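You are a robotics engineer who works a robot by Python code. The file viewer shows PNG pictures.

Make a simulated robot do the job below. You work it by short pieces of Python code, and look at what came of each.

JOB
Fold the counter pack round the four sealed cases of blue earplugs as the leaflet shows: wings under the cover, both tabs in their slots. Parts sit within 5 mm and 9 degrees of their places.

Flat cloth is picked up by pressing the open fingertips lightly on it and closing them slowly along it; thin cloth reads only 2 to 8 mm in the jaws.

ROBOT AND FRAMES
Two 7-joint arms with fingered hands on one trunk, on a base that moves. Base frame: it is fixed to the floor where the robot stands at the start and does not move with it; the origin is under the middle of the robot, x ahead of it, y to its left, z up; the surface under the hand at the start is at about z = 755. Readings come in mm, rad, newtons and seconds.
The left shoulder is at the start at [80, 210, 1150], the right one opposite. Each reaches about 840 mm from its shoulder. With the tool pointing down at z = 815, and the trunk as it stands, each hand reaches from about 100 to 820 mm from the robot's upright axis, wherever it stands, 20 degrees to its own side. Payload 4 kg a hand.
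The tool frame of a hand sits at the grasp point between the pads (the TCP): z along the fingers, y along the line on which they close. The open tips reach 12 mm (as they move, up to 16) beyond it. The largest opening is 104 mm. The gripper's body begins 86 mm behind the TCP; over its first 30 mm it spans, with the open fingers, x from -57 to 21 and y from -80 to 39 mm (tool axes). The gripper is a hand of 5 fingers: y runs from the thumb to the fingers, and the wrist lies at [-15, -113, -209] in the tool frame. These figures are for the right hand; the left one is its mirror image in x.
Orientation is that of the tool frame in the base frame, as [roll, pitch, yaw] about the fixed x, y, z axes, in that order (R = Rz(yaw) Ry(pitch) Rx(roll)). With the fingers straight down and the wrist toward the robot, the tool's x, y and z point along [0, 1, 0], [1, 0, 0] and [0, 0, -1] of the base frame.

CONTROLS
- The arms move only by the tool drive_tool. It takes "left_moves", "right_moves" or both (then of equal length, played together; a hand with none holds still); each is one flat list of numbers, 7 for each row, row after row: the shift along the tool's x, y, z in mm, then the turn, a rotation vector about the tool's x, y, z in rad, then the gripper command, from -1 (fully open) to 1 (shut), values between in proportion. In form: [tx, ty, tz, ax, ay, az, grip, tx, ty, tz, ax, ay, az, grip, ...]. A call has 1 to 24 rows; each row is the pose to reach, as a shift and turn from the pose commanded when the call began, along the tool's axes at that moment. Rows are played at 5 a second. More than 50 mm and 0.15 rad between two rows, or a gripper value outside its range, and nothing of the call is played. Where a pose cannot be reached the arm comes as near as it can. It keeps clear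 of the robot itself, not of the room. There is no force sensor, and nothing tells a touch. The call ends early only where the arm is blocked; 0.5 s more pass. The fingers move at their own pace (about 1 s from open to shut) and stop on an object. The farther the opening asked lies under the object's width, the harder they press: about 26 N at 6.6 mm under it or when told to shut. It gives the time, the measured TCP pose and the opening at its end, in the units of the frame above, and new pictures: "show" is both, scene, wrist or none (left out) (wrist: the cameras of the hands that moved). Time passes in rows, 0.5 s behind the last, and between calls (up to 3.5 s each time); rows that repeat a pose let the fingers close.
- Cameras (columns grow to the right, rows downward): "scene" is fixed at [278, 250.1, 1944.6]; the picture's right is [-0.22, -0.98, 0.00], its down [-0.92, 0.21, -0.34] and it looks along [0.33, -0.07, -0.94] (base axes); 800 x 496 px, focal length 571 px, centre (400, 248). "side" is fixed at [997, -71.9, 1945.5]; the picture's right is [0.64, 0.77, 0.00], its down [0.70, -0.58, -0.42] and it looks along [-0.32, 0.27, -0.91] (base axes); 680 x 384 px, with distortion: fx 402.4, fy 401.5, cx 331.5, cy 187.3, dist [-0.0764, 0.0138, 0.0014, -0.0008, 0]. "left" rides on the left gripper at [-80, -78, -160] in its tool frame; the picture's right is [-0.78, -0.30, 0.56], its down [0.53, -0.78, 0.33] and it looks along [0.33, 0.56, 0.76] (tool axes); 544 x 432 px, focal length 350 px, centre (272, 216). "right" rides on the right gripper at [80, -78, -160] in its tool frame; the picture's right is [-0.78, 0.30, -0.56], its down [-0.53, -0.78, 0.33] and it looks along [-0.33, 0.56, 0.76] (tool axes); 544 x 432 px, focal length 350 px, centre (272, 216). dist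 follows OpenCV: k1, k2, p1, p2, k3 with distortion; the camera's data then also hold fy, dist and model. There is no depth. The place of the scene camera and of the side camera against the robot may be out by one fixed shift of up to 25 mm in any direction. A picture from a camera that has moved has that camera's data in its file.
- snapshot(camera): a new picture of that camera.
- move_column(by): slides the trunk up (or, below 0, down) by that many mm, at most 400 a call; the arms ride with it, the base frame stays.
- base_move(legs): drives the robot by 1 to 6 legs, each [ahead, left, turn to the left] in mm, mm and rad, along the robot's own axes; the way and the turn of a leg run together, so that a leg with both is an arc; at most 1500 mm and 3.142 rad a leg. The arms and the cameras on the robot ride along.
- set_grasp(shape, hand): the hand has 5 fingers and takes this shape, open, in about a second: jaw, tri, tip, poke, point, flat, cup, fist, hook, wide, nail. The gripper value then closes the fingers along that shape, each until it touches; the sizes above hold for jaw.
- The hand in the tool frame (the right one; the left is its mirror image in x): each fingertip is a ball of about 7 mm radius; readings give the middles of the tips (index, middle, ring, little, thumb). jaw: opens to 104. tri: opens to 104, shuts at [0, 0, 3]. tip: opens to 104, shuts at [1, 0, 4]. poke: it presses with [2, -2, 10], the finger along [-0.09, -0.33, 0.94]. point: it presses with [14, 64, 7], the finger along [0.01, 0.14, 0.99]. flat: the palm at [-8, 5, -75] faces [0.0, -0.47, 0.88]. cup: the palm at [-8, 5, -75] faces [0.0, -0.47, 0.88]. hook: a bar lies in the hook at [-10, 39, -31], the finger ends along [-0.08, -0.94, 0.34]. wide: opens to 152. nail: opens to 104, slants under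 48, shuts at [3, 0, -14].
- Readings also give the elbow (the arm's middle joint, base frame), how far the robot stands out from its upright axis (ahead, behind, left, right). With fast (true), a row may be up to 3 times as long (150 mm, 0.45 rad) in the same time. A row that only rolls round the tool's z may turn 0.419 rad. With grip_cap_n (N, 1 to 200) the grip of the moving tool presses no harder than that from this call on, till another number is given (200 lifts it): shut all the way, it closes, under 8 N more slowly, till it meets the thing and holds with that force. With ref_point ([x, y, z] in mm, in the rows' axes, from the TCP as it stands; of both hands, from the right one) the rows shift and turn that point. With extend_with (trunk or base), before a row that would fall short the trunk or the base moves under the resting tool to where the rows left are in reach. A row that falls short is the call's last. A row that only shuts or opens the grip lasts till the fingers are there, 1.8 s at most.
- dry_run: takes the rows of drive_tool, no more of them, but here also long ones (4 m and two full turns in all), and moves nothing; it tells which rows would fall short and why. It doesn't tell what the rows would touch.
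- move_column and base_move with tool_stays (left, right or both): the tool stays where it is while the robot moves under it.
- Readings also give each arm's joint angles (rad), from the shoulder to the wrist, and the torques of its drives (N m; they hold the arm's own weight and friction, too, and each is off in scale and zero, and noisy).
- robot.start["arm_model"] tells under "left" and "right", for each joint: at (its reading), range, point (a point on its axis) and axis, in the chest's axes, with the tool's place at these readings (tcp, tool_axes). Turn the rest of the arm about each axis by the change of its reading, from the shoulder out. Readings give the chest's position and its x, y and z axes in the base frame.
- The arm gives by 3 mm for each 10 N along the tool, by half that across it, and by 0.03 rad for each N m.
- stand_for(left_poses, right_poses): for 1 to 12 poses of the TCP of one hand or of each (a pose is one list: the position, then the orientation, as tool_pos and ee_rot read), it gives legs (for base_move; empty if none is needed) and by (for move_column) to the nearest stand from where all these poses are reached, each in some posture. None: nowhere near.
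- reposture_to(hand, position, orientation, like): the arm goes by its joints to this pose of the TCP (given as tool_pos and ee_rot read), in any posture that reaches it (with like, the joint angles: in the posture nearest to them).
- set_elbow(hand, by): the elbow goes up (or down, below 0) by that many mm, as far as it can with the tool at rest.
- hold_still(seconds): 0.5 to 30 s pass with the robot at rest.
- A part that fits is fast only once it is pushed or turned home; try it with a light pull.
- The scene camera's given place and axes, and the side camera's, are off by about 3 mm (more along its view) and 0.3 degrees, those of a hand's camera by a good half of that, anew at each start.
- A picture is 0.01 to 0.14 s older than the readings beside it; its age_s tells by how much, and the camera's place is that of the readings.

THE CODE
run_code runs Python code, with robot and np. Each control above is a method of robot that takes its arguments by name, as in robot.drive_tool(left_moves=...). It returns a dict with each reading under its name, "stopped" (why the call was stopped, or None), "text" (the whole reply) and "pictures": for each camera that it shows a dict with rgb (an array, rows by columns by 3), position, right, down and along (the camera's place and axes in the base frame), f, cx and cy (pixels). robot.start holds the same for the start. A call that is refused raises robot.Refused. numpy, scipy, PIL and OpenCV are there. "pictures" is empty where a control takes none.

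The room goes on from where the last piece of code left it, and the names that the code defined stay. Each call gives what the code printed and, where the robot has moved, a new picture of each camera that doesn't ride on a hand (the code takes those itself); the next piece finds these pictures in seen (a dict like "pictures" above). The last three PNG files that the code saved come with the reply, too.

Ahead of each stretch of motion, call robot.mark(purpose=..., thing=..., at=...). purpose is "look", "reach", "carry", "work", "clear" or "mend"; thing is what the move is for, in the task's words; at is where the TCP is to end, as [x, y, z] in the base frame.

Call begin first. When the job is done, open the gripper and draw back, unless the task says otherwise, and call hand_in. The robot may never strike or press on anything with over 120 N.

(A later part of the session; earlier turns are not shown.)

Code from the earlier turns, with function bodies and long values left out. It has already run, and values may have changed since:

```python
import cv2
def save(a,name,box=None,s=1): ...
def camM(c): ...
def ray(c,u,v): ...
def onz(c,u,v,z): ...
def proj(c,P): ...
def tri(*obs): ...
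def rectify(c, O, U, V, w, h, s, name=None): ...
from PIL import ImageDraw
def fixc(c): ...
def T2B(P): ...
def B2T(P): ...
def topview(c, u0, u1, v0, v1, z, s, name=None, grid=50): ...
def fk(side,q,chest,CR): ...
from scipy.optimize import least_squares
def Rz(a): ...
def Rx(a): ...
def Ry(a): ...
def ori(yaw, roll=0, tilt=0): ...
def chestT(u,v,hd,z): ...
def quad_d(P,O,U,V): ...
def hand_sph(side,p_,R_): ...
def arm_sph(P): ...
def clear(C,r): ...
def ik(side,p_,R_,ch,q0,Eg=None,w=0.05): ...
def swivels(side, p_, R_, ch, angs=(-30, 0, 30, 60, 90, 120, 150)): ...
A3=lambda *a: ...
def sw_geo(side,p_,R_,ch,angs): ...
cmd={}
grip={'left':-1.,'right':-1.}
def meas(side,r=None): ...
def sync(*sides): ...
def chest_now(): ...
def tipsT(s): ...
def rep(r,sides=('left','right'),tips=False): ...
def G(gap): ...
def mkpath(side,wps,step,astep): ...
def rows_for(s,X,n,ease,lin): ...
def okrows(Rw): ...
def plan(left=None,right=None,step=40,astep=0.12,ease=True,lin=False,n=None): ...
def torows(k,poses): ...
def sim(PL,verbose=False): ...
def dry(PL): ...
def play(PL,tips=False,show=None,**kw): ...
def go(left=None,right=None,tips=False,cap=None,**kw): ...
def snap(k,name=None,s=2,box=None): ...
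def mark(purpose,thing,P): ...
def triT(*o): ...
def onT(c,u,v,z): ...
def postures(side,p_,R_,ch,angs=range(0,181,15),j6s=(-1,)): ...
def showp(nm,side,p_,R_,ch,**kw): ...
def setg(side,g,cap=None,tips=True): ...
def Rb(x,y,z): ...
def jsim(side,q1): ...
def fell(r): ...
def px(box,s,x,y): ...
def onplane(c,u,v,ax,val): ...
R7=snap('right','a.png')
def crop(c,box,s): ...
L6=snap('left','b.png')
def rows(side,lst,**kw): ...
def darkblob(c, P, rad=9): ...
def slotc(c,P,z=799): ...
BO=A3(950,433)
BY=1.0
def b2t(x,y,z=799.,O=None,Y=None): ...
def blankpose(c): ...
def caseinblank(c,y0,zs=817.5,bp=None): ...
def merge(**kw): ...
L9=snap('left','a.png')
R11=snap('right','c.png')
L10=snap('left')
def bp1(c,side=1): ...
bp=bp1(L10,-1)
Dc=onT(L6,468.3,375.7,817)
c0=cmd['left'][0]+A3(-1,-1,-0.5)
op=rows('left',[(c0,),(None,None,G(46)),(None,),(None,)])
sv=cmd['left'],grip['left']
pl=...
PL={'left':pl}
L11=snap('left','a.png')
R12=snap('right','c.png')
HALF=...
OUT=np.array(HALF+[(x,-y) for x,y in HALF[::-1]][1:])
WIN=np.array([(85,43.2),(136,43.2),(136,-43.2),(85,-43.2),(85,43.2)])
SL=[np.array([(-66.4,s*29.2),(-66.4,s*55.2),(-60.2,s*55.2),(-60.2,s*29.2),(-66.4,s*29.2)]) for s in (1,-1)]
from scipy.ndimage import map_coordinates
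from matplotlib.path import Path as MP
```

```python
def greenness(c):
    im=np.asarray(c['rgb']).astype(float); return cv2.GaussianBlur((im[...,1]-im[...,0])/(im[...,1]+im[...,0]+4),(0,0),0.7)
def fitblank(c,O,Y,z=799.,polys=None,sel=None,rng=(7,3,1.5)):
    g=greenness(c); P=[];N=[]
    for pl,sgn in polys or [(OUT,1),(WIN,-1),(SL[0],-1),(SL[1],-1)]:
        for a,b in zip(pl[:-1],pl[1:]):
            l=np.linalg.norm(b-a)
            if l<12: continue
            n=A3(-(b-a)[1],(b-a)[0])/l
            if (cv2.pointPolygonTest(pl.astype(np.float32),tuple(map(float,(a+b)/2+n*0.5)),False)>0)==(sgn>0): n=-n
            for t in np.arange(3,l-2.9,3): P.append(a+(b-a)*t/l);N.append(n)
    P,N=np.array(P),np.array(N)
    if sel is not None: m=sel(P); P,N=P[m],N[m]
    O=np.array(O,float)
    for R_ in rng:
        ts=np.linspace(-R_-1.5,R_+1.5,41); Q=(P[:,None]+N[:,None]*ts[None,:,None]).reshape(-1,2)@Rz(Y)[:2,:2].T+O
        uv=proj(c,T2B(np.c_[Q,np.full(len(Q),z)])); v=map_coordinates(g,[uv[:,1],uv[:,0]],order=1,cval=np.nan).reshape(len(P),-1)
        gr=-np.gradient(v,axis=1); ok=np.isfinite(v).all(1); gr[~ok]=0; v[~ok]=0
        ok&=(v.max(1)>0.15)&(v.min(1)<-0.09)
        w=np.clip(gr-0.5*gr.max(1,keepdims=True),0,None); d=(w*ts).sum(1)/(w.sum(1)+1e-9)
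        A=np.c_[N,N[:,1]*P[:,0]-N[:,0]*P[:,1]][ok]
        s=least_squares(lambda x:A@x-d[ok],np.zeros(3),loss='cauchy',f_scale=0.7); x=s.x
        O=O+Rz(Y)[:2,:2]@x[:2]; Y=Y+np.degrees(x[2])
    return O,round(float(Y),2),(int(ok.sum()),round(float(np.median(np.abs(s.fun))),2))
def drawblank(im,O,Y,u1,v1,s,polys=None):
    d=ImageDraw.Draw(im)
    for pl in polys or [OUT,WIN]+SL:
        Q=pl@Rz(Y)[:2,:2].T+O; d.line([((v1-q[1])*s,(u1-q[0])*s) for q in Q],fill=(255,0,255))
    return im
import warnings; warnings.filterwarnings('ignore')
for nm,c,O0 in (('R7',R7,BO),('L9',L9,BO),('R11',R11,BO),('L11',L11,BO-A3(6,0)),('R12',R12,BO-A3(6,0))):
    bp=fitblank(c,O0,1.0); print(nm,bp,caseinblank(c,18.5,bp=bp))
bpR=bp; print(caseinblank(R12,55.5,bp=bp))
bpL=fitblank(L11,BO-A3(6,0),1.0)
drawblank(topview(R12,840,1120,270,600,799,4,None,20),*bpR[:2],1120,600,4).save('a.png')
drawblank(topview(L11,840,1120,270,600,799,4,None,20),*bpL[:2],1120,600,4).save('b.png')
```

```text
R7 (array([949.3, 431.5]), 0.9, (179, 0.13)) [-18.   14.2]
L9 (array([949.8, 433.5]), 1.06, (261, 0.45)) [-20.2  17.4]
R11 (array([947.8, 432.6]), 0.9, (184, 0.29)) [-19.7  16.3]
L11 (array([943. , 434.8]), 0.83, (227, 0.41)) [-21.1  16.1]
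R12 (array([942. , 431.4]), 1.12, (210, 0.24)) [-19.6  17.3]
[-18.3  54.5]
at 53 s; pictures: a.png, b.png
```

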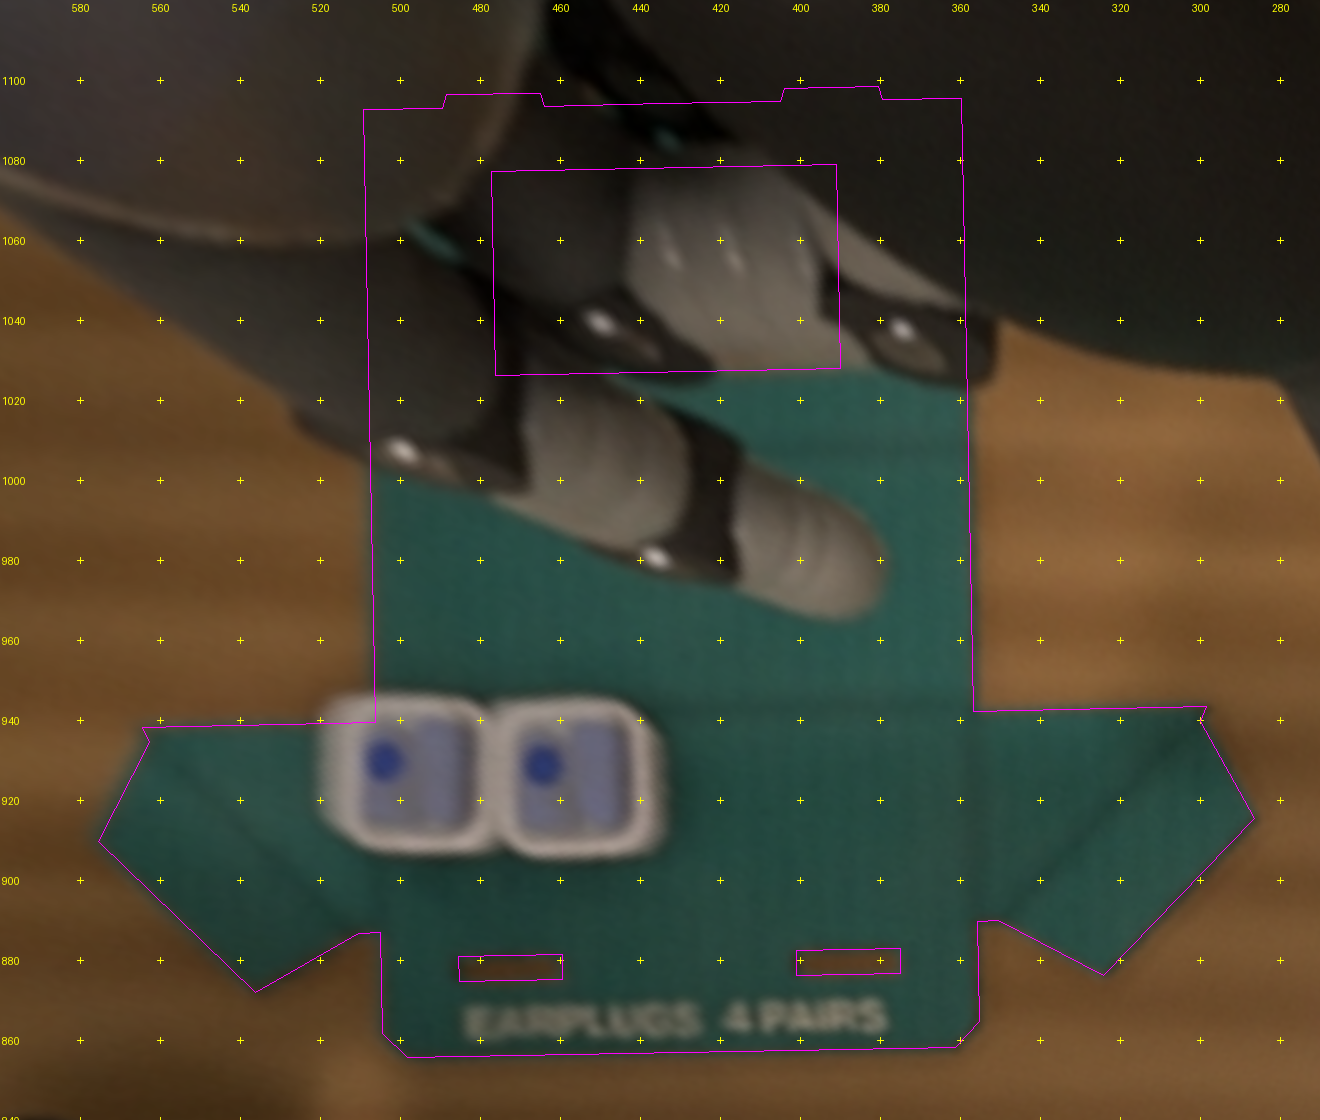

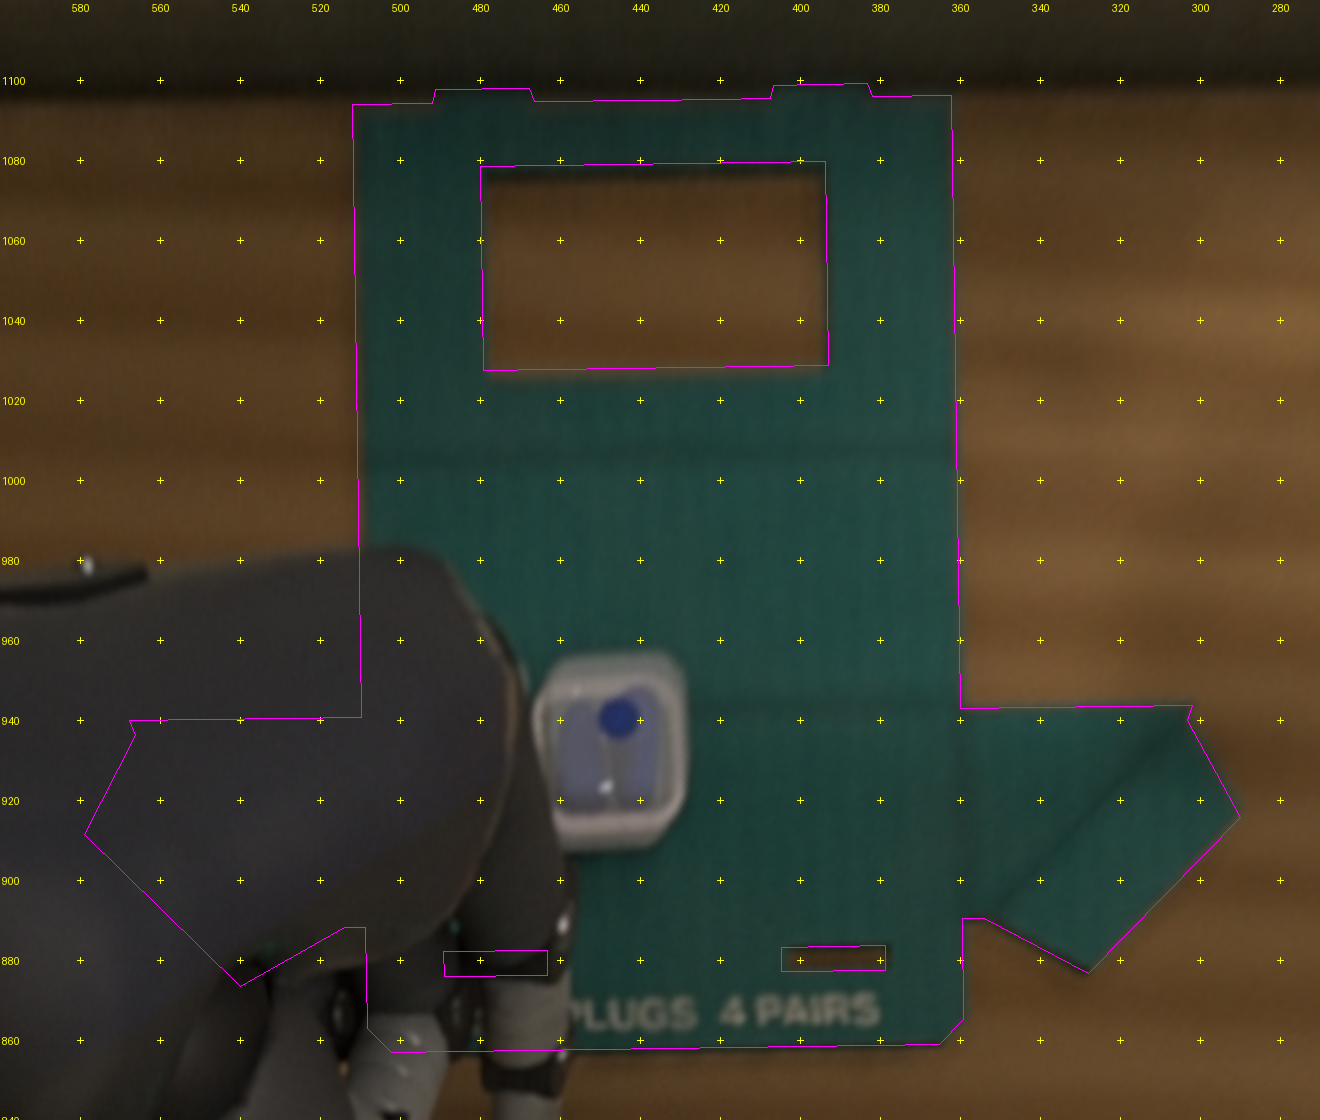

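```python
BO=A3(942.5,433); BY=1.0
mark('reach','blue earplug case',(776.5,-47.5,812))
r=robot.base_move(legs=[[0,0,float(np.radians(-24))]],tool_stays='left'); cmd.clear(); rep(r); sync(); print([l for l in r['text'].split('\n') if not l.startswith(('left_','right_'))])
PL=plan(right=[((825,0,965),ori(60)),((780,-46,890),ori(58),G(56)),((776.5,-47.5,850),ori(58),G(56),20)]); sim(PL,True); dry(PL)
```

```text
t 56.5 chest [ 528.2  246.2 1450. ] hd 5.3
left [778.7 491.9 847.7]  gap 53.7 elbow [ 498.1  454.4 1163.2] clr (26, 'wallL', 13) (25, 'wallL', 0) q [-0.16, -0.25, 0.69, 1.24, 1.0, -1.21, -1.31]
right [853.7  95.3 987.3]  gap 54.6 elbow [ 695.4 -236.6 1361. ] clr (91, 'K', 13) (42, 'K', 10) q [1.37, 1.22, -2.45, 1.88, 1.04, -0.3, -0.29]
['clock: 56.5', 'trunk travel left (down, up): [-825.0, 15.0]', 'robot x, y, heading: [440.1, 379.9, 0.367]', 'stands out: [377.0, 270.0, 420.0, 561.0]', 'chest position: [442.5, 379.2, 1450.0]', 'chest axes: [[0.9344, 0.3563, -0.0012], [-0.3563, 0.9344, 0.0005], [0.0013, 0.0, 1.0]]']
0 [847.9  66.4 985.4] [ 710.5 -239.3 1398.1] (95, 'K', 13) (36, 'K', 10) 0.0 [1.33, 1.34, -2.55, 1.86, 1.15, -0.14, -0.32]
1 [838.4  33.4 978.2] [ 645.7 -247.4 1380.1] (101, 'K', 13) (28, 'K', 4) 0.2 [1.55, 1.28, -2.5, 1.83, 1.58, -0.27, -0.91]
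2 [826.    2.2 966.1] [ 594.  -242.1 1364.2] (110, 'K', 13) (24, 'K', 4) 0.1 [1.73, 1.23, -2.48, 1.77, 1.73, -0.38, -1.2]
3 [805.9 -25.  940.2] [ 556.1 -229.4 1346.5] (115, 'K', 13) (38, 'K', 4) 0.0 [1.87, 1.17, -2.49, 1.67, 1.84, -0.45, -1.46]
4 [784.2 -43.2 903.2] [ 558.  -226.4 1337.8] (120, 'K', 13) (52, 'K', 6) 4.2 [1.87, 1.13, -2.57, 1.53, 2.1, -0.43, -1.75]
5 [778.5 -46.7 878.2] [ 559.7 -218.3 1319.1] (119, 'K', 13) (59, 'K', 4) 8.3 [1.87, 1.06, -2.57, 1.42, 2.14, -0.46, -1.84]
6 [776.9 -47.3 861. ] [ 561.  -211.6 1305.9] (119, 'K', 13) (64, 'K', 4) 8.4 [1.87, 1.02, -2.57, 1.35, 2.17, -0.48, -1.9]
7 [776.5 -47.5 850. ] [ 562.  -207.  1297.6] (118, 'K', 13) (67, 'K', 4) 7.6 [1.87, 0.98, -2.57, 1.3, 2.2, -0.48, -1.95]
sim right 8 rows arm (95, 'K', 13, 0) hand (24, 'K', 4, 2) err 8.4 elbow [ 562.  -207.  1297.6] [1.87, 0.98, -2.57, 1.3, 2.2, -0.48, -1.95]
right hand would fall short: row 5, 6, 7, 8 (row 5: joint 1, 3 at its end (1 is at the shoulder); short by 21.0 mm and 0.0 rad; another posture of the arm reaches the last pose; with extend_with the robot looks for a place from which the rows are in reach)
right fingertips at the last pose, as now bent (base frame): [[771.0, 196.0, 846.0], [769.0, 156.0, 898.0], [783.0, 149.0, 906.0], [793.0, 145.0, 912.0], [751.0, 128.0, 847.0]]
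at 56 s; pictures: scene, side
```

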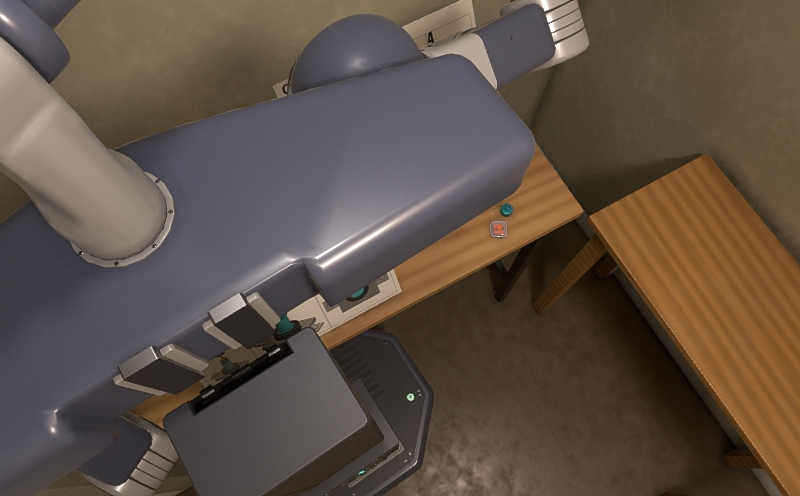

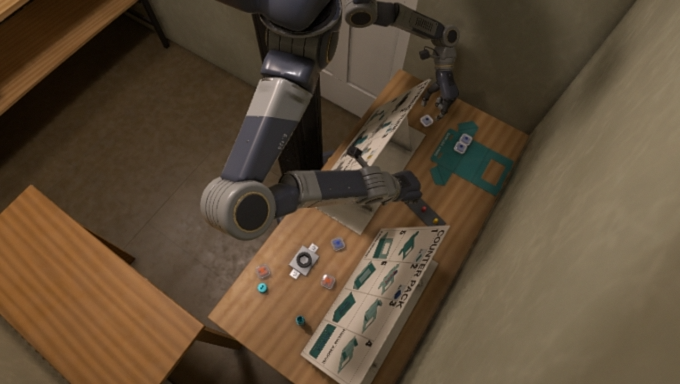

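```python
ch=chest_now()
for rl in (-12,-22):
    showp('A58 roll %d'%rl,'right',A3(777,-48,811),ori(58,rl),ch,angs=range(40,161,20))
    PL=plan(right=[((830,-10,975),ori(60,rl*0.6)),((783,-50,890),ori(58,rl),G(56)),((776.5,-47.5,812),ori(58,rl),G(56),20)]); sim(PL); dry(PL)
```

```text
A58 roll -12 hand (36, 'C', 7)
   sw 40 [-0.9, -0.34, 1.38, 0.99, 1.08, -1.29, -1.86] E [ 552.4  -32.4 1168.6] (111, 'K')
   sw 60 [-1.02, -0.5, 1.18, 0.99, 1.36, -1.13, -1.8] E [ 542.1  -82.4 1190.4] (127, 'K')
   sw 80 [-1.16, -0.65, 0.99, 0.99, 1.66, -0.97, -1.79] E [ 550.4 -130.4 1217.1] (135, 'K')
   sw 100 [1.82, 0.78, -2.34, 0.99, 2.01, -0.81, -1.84] E [ 576.2 -170.6 1245.5] (136, 'K')
   sw 100 [-1.32, -0.78, 0.8, 0.99, 2.01, -0.81, -1.84] E [ 576.2 -170.6 1245.5] (136, 'K')
   sw 120 [1.65, 0.88, -2.53, 0.99, 2.42, -0.68, -1.99] E [ 616.5 -198.  1272.3] (136, 'K')
   sw 120 [-1.49, -0.88, 0.61, 0.99, 2.42, -0.68, -1.99] E [ 616.5 -198.  1272.3] (136, 'K')
   sw 140 [-1.65, -0.96, 0.44, 0.99, 2.86, -0.61, -2.2] E [ 659.7 -208.9 1291.6] (136, 'K')
sim right 11 rows arm (99, 'K', 13, 0) hand (37, 'C', 7, 10) err 0.1 elbow [ 575.9 -171.6 1246.7] [1.82, 0.78, -2.35, 1.0, 2.01, -0.8, -1.84]
every row is in reach
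right fingertips at the last pose, as now bent (base frame): [[770.0, 196.0, 808.0], [778.0, 154.0, 857.0], [794.0, 146.0, 862.0], [805.0, 141.0, 865.0], [750.0, 128.0, 809.0]]
A58 roll -22 hand (25, 'C', 7)
   sw 40 [-1.31, -0.36, 1.73, 0.8, 1.09, -1.39, -1.78] E [ 588.7  -54.2 1168.3] (106, 'C')
   sw 60 [1.83, 0.5, -1.73, 0.8, 1.4, -1.26, -1.74] E [ 581.7  -96.3 1187.9] (106, 'C')
   sw 60 [-1.31, -0.5, 1.41, 0.8, 1.4, -1.26, -1.74] E [ 581.7  -96.3 1187.9] (106, 'C')
   sw 80 [1.76, 0.63, -1.99, 0.8, 1.72, -1.12, -1.74] E [ 590.2 -135.9 1211.9] (106, 'C')
   sw 80 [-1.39, -0.63, 1.15, 0.8, 1.72, -1.12, -1.74] E [ 590.2 -135.9 1211.9] (106, 'C')
   sw 100 [1.65, 0.74, -2.23, 0.8, 2.07, -0.99, -1.78] E [ 613.2 -168.  1237.5] (106, 'C')
   sw 100 [-1.5, -0.74, 0.91, 0.8, 2.07, -0.99, -1.78] E [ 613.2 -168.  1237.5] (106, 'C')
   sw 120 [1.51, 0.84, -2.46, 0.8, 2.45, -0.89, -1.89] E [ 647.9 -188.9 1261.5] (106, 'C')
   sw 120 [-1.63, -0.84, 0.68, 0.8, 2.45, -0.89, -1.89] E [ 647.9 -188.9 1261.5] (106, 'C')
   sw 140 [-1.77, -0.91, 0.46, 0.8, 2.86, -0.83, -2.04] E [ 688.7 -195.9 1280.6] (106, 'C')
sim right 11 rows arm (100, 'K', 13, 0) hand (26, 'C', 7, 10) err 0.1 elbow [ 612.2 -168.7 1238.2] [1.65, 0.75, -2.24, 0.81, 2.06, -0.99, -1.78]
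every row is in reach
right fingertips at the last pose, as now bent (base frame): [[770.0, 197.0, 808.0], [785.0, 151.0, 853.0], [801.0, 143.0, 855.0], [813.0, 139.0, 856.0], [750.0, 128.0, 809.0]]
at 56 s; pictures: scene, side
```

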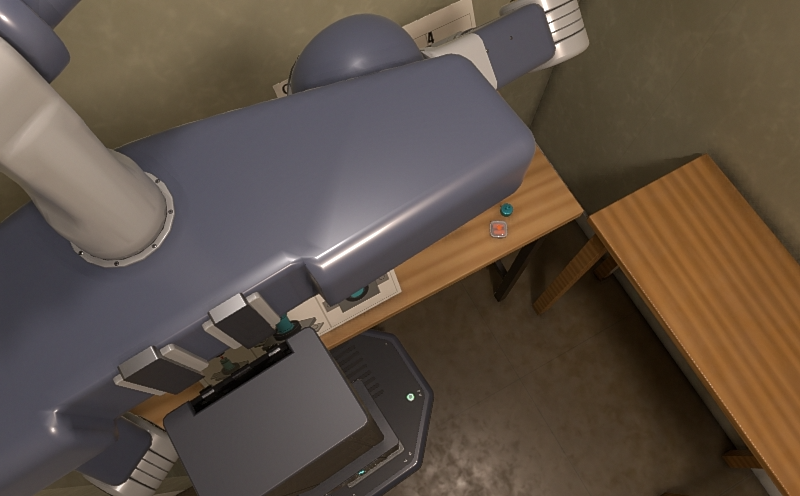

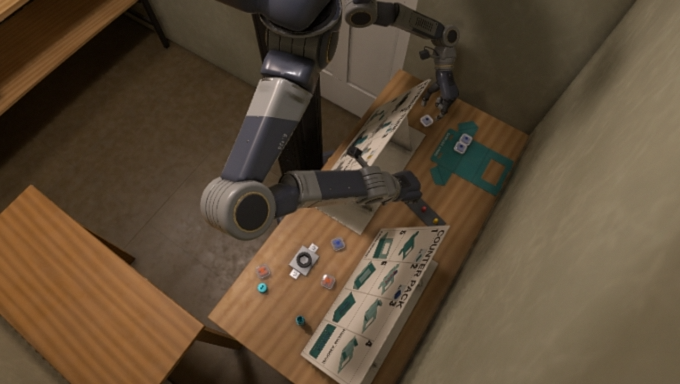

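```python
PL=plan(right=[((832,-10,975),ori(60,-10)),((783,-50,895),ori(58,-16),G(54),30),((776.5,-47.5,848),ori(58,-16),G(54),18)]); sim(PL); dry(PL)
r=play(PL,tips=True)
R13=snap('right','a.png')
topview(R13,745,810,-80,-15,810,10,'b.png',10)
Ac=onT(R13,*darkblob(R13,A3(776.5,-47.5,817)),817); print(Ac)
```

```text
sim right 9 rows arm (102, 'K', 13, 0) hand (40, 'K', 10, 0) err 0.1 elbow [ 573.7 -187.8 1266. ] [1.82, 0.87, -2.34, 1.11, 1.98, -0.87, -1.69]
every row is in reach
right fingertips at the last pose, as now bent (base frame): [[770.0, 197.0, 844.0], [781.0, 153.0, 892.0], [797.0, 145.0, 895.0], [808.0, 140.0, 898.0], [750.0, 128.0, 845.0]]
["right joints allow a turn about the tool's z of: [0.349, -1.92]"]
t 59.6 chest [ 527.8  245.9 1449.6] hd 5.3
right [774.1 -46.6 845.7] dev [-2.4  0.9 -2.3] [-0.  -0.1 -0.1] gap 54.6 elbow [ 585.9 -197.  1278. ] clr (142, 'K', 13) (51, 'C', 7) q [1.77, 0.91, -2.41, 1.12, 2.11, -0.81, -1.74]
   tips tool [[-0.3, 34.2, 3.9], [-8.7, -4.0, -48.9], [-25.0, -6.9, -56.0], [-36.4, -8.6, -62.3], [0.2, -35.2, 2.7]] 
   tips T [[791.6, -17.2, 841.9], [790.4, -61.6, 890.4], [803.7, -73.4, 892.7], [813.6, -81.6, 895.7], [754.6, -75.9, 843.1]]
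[772.5 -49.5 817. ]
at 60 s; pictures: scene, side, a.png, b.png
```

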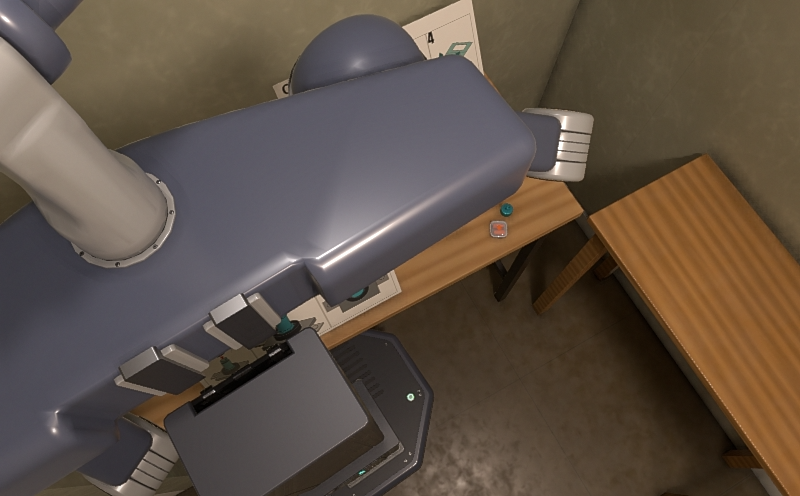

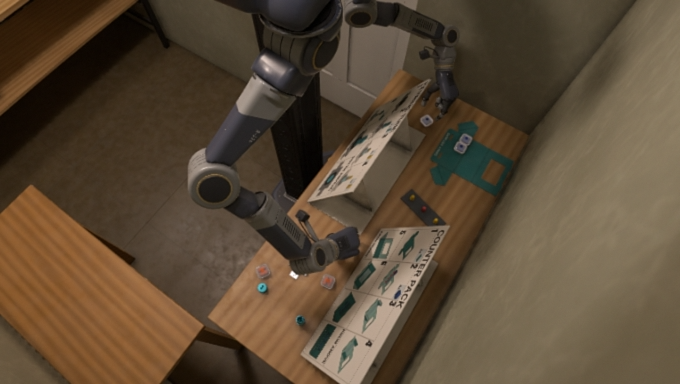

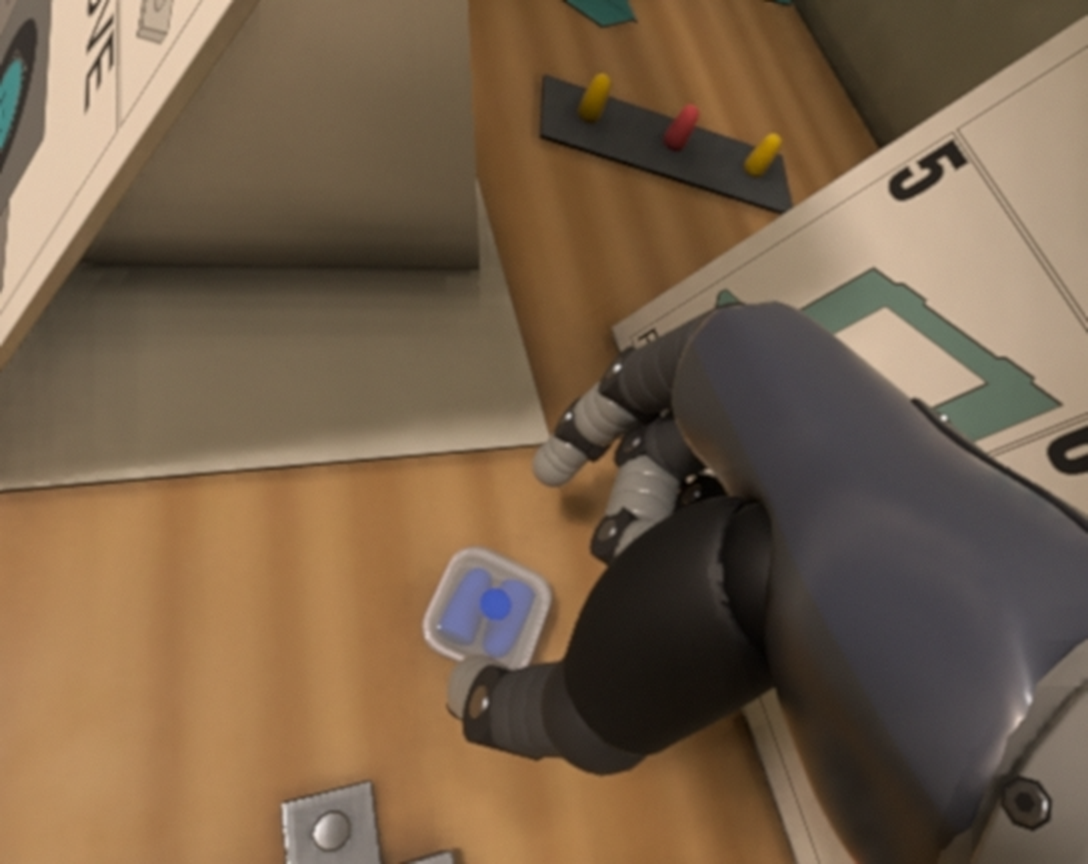

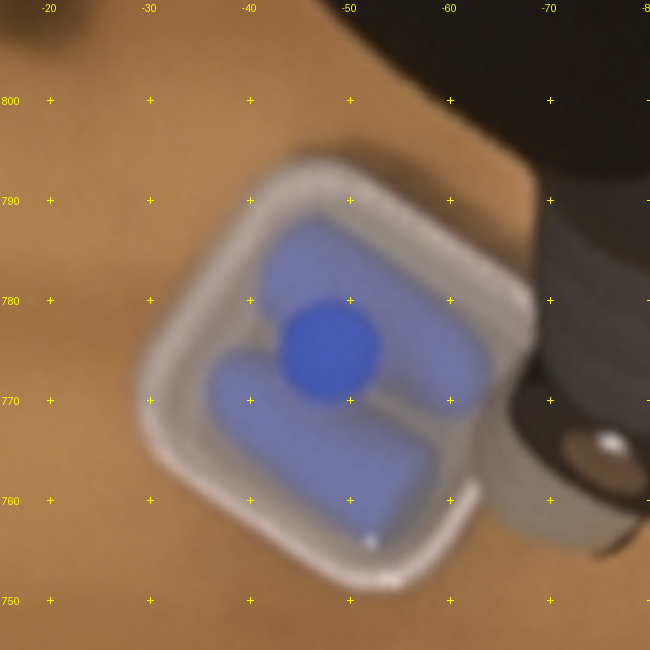

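```python
cmd['right']=(cmd['right'][0]+A3(-1.8,0.5,-1.5),cmd['right'][1])
tg=A3(773.6,-49.3,812)
pr=plan(right=[((tg[0],tg[1],826),ori(57.5,-16),G(50),14),(tg,None,G(50),7)])['right']
r=play({'right':pr},tips=True)
if abs(meas('right')[0]-tg).max()<3.5:
    setg('right',1.0,9)
R14=snap('right'); save(R14,'a.png',(170,160,420,380),4)
pR,RR=meas('right'); sA=onT(R14,*darkblob(R14,A3(773,-49,817)),817); inR=(sA-pR)@RR; print(sA,inR)
topview(R14,745,810,-80,-15,810,10,'b.png',10)
```

```text
["right joints allow a turn about the tool's z of: [0.349, -1.745]"]
t 60.8 chest [ 527.8  246.  1449.6] hd 5.3
right [774.4 -49.7 812.7] dev [ 0.8 -0.4  0.7] [-0.   0.  -0.1] gap 49.8 elbow [ 592.  -179.  1251.8] clr (130, 'C', 13) (35, 'C', 7) q [1.74, 0.8, -2.35, 0.94, 2.11, -0.85, -1.83]
   tips tool [[-0.6, 31.1, 4.0], [-8.5, -4.5, -47.0], [-25.1, -6.3, -54.8], [-36.4, -8.6, -62.3], [0.5, -32.3, 3.2]] 
   tips T [[790.7, -23.2, 808.7], [789.7, -64.8, 855.5], [804.0, -76.1, 858.5], [813.7, -85.0, 862.6], [755.8, -76.2, 809.8]]
["right joints allow a turn about the tool's z of: [0.349, -1.745]"]
t 62.1 chest [ 527.7  246.1 1449.6] hd 5.3
right [774.4 -50.  812.9] dev [ 0.8 -0.7  0.9] [-0.   0.  -0.2] gap 33.7 elbow [ 593.3 -177.3 1252.8] clr (130, 'C', 13) (35, 'C', 7) q [1.74, 0.8, -2.35, 0.94, 2.11, -0.85, -1.83]
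   tips tool [[1.1, 23.1, 3.5], [-9.1, -4.0, -48.1], [-24.4, -7.2, -56.6], [-35.7, -7.2, -63.1], [-0.8, -22.8, 3.7]] 
   tips T [[785.2, -29.5, 809.8], [790.7, -65.2, 856.6], [803.4, -77.1, 860.6], [814.0, -84.0, 863.7], [761.9, -69.0, 809.1]]
[774.1 -48.6 817. ] [ 2.1  1.  -3.7]
at 62 s; pictures: scene, side, a.png, b.png
```

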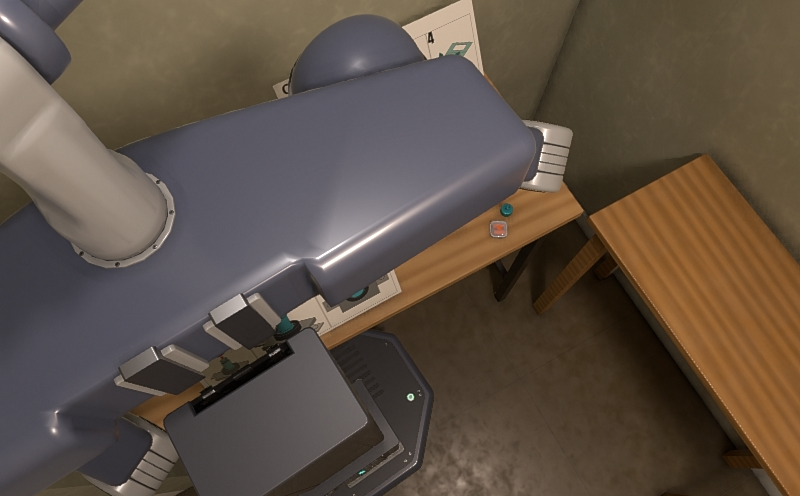

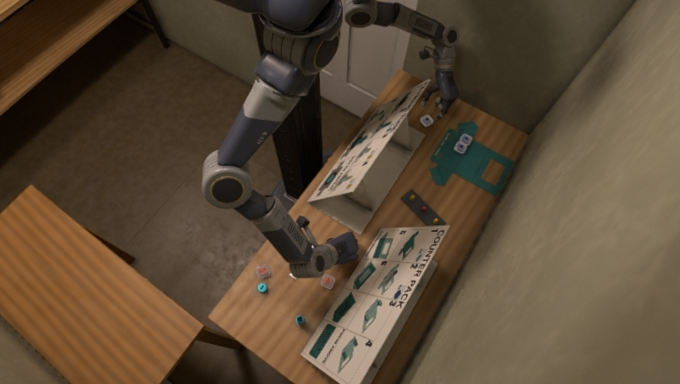

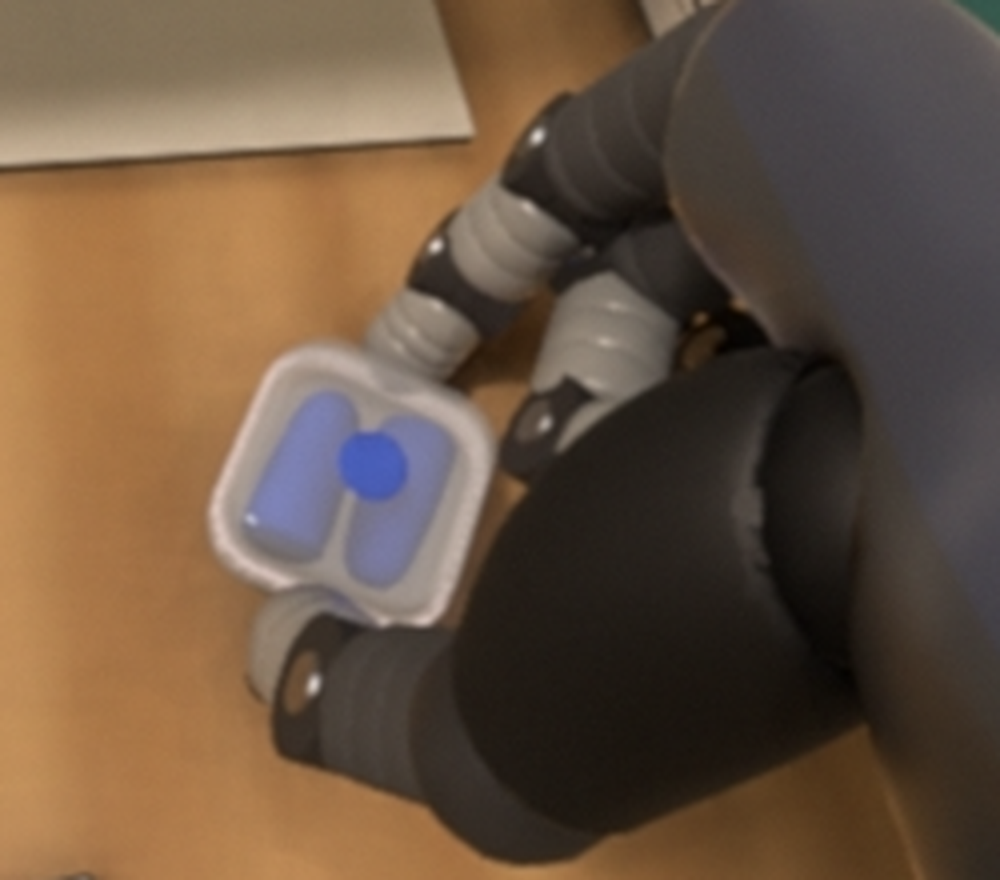

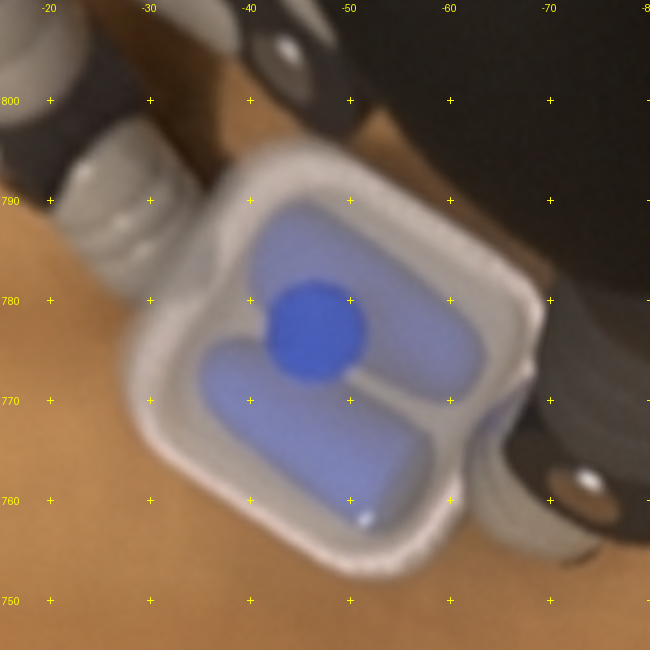

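```python
mark('carry','blue earplug case',b2t(-19.5,-55.5,814))
PL=plan(right=[((775,-50,835),None,None,14),((790,-45,905),None,None,30),((835,0,965),ori(60,-16),None,35),((862,95,975),ori(64,-16),None,30)]); sim(PL); dry(PL)
r=play(PL)
if not fell(r) and not r['stopped'] and r['right_finger_gap']>25:
    r=robot.base_move(legs=[[0,0,float(np.radians(23))]],tool_stays='left'); cmd.clear(); rep(r); sync()
    R15=snap('right','a.png')
    PL=plan(right=[((915,340,900),ori(90,-16),None,32),((924,373,838),ori(91.3,-16),None,18)]); sim(PL); dry(PL)
```

```text
sim right 10 rows arm (107, 'K', 13, 9) hand (39, 'C', 7, 0) err 0.0 elbow [ 716.8 -223.1 1347. ] [1.28, 1.18, -2.33, 1.62, 1.94, -0.53, -0.97]
every row is in reach
right fingertips at the last pose, as now bent (base frame): [[809.0, 346.0, 973.0], [828.0, 315.0, 1020.0], [845.0, 309.0, 1023.0], [857.0, 306.0, 1027.0], [802.0, 301.0, 973.0]]
["right joints allow a turn about the tool's z of: [0.175, -2.618]"]
t 64.8 chest [ 528.2  246.1 1449.7] hd 5.3
right [863.3  93.8 977.4] dev [ 1.3 -1.2  2.4] [ 0.2  0.2 -0.1] gap 32.9 elbow [ 715.3 -221.5 1352.7] clr (108, 'K', 13) (39, 'C', 7) q [1.28, 1.19, -2.33, 1.63, 1.97, -0.52, -0.98]
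t 68.7 chest [ 529.8  245.9 1449.3] hd 28.2
left [779.  491.8 848. ]  gap 53.7 elbow [ 490.2  456.6 1149. ] clr (28, 'wallL', 13) (25, 'wallL', 0) q [-0.34, 0.02, 0.5, 1.09, 0.81, -1.21, -1.24]
right [897.2 238.  976. ]  gap 32.3 elbow [ 887.1 -111.5 1350.1] clr (77, 'C', 13) (75, 'C', 0) q [1.28, 1.19, -2.33, 1.63, 1.97, -0.52, -0.98]
sim right 8 rows arm (63, 'wallB', 13, 7) hand (61, 'wallB', 0, 7) err 0.0 elbow [ 900.8   55.6 1231.3] [0.61, 0.74, -1.92, 0.8, 2.08, -0.62, -1.27]
every row is in reach
right fingertips at the last pose, as now bent (base frame): [[781.0, 628.0, 834.0], [813.0, 612.0, 893.0], [830.0, 615.0, 895.0], [843.0, 618.0, 895.0], [795.0, 585.0, 835.0]]
at 69 s; pictures: scene, side, a.png
```

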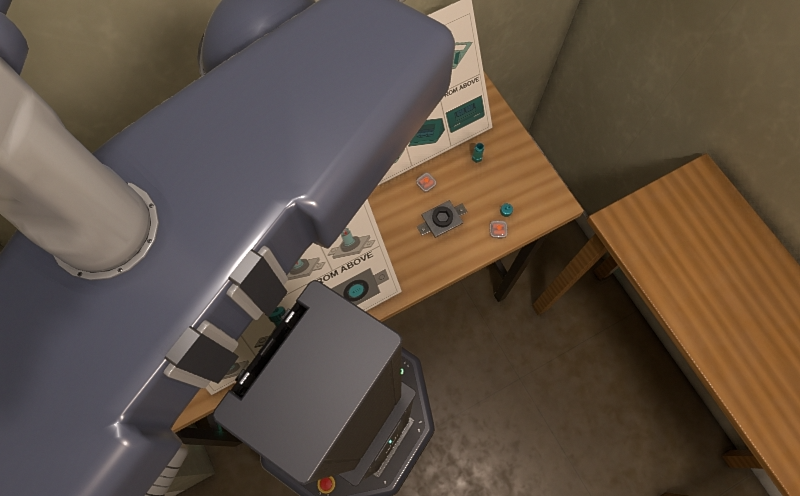

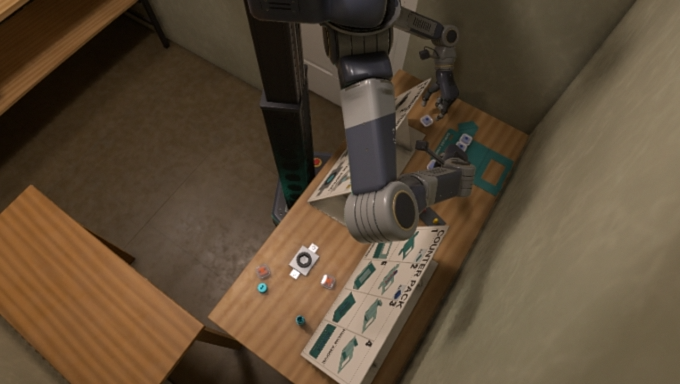

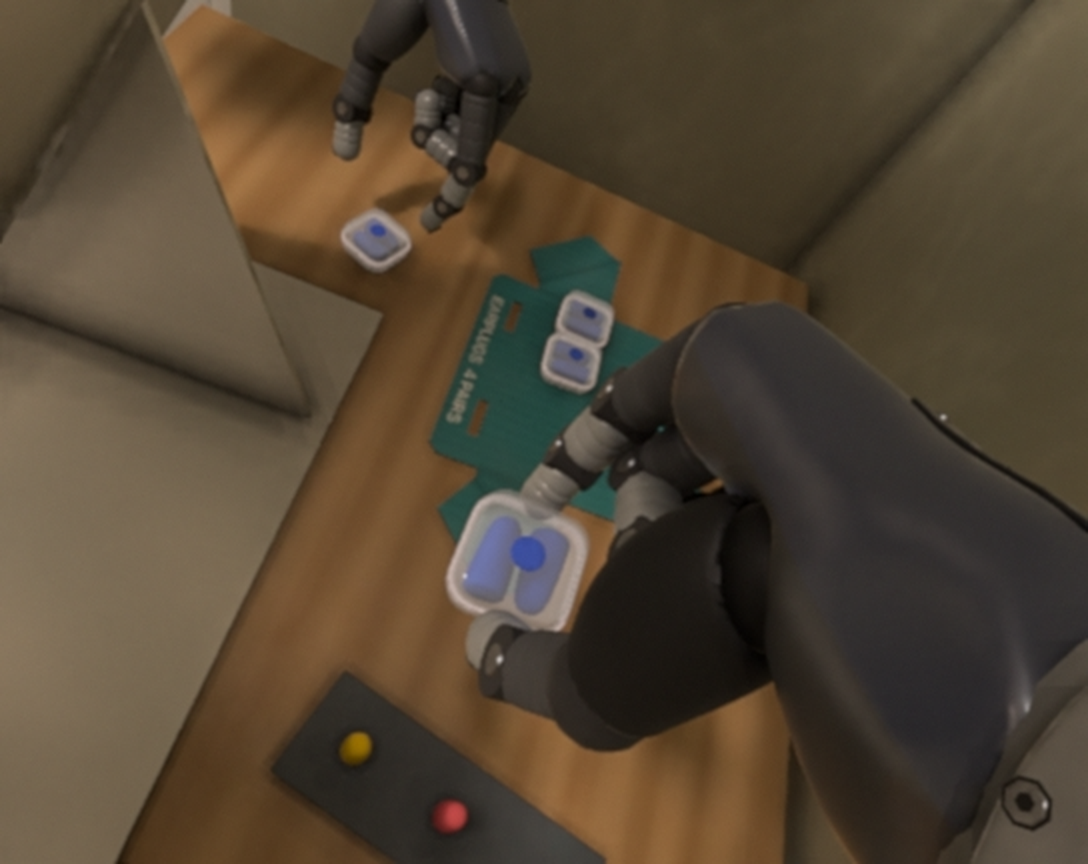

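```python
PL=plan(right=[((915,340,900),ori(90,-16),None,32),((924,374,840),ori(91.3,-16),None,18),((924,376,821),None,None,8)],left=[((781.7,483,826),ori(-22.5,24),G(52))]); sim(PL)
r=play(PL,tips=True)
R16=snap('right'); L12=snap('left','a.png')
bp=fitblank(R16,BO,BY); print(bp,caseinblank(R16,18.5,bp=bp),caseinblank(R16,-55.5,817+meas('right')[0][2]-812.9,bp=bp))
drawblank(topview(R16,840,1000,320,520,799,6,None,10),*bp[:2],1000,520,6).save('b.png')
print(onT(L12,*darkblob(L12,A3(781,481,817)),817))
```

```text
sim left 11 rows arm (27, 'wallL', 13, 0) hand (26, 'wallL', 0, 0) err 0.0 elbow [ 500.3  458.5 1149. ] [-0.34, 0.06, 0.5, 0.98, 0.81, -1.15, -1.3]
sim right 11 rows arm (63, 'wallB', 13, 7) hand (61, 'wallB', 0, 7) err 0.0 elbow [ 892.7   70.2 1221.7] [0.54, 0.69, -1.84, 0.69, 2.12, -0.64, -1.35]
["left joints allow a turn about the tool's z of: [0.873, -3.142]", "right joints allow a turn about the tool's z of: [0.349, -0.524]"]
t 71.4 chest [ 529.5  248.3 1448.8] hd 28.2
left [781.9 484.2 826.9] dev [0.2 1.2 0.9] [ 0.1 -0.2  0.2] gap 52.8 elbow [ 494.6  461.1 1149.2] clr (35, 'wallL', 13) (33, 'wallL', 0) q [-0.35, 0.04, 0.49, 0.99, 0.82, -1.15, -1.29]
   tips tool [[-0.1, 33.3, 3.6], [8.9, -4.1, -47.6], [25.1, -6.4, -54.8], [36.0, -8.3, -62.4], [-0.2, -34.0, 2.7]] 
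   tips T [[812.1, 470.1, 823.7], [788.4, 511.1, 866.8], [793.0, 528.4, 866.9], [796.2, 541.2, 869.4], [750.0, 495.9, 824.4]]
right [924.1 375.6 819.7] dev [ 0.1 -0.4 -1.3] [-0.1 -0.1 -0.2] gap 31.1 elbow [ 889.1   66.8 1220.7] clr (64, 'wallB', 13) (62, 'wallB', 0) q [0.56, 0.68, -1.83, 0.71, 2.07, -0.64, -1.34]
   tips tool [[-0.1, 22.7, 4.3], [-8.7, -2.2, -58.6], [-25.8, -5.1, -66.3], [-37.2, -5.0, -69.6], [-0.8, -22.8, 3.7]] 
   tips T [[922.6, 398.3, 815.5], [948.5, 374.0, 873.7], [967.1, 371.4, 876.4], [979.0, 371.8, 876.5], [924.2, 352.8, 816.0]]
(array([941.9, 431.7]), 1.02, (164, 0.25)) [-19.3  17.6] [-20.3 -55.3]
[779.5 479.3 817. ]
at 71 s; pictures: scene, side, a.png, b.png
```

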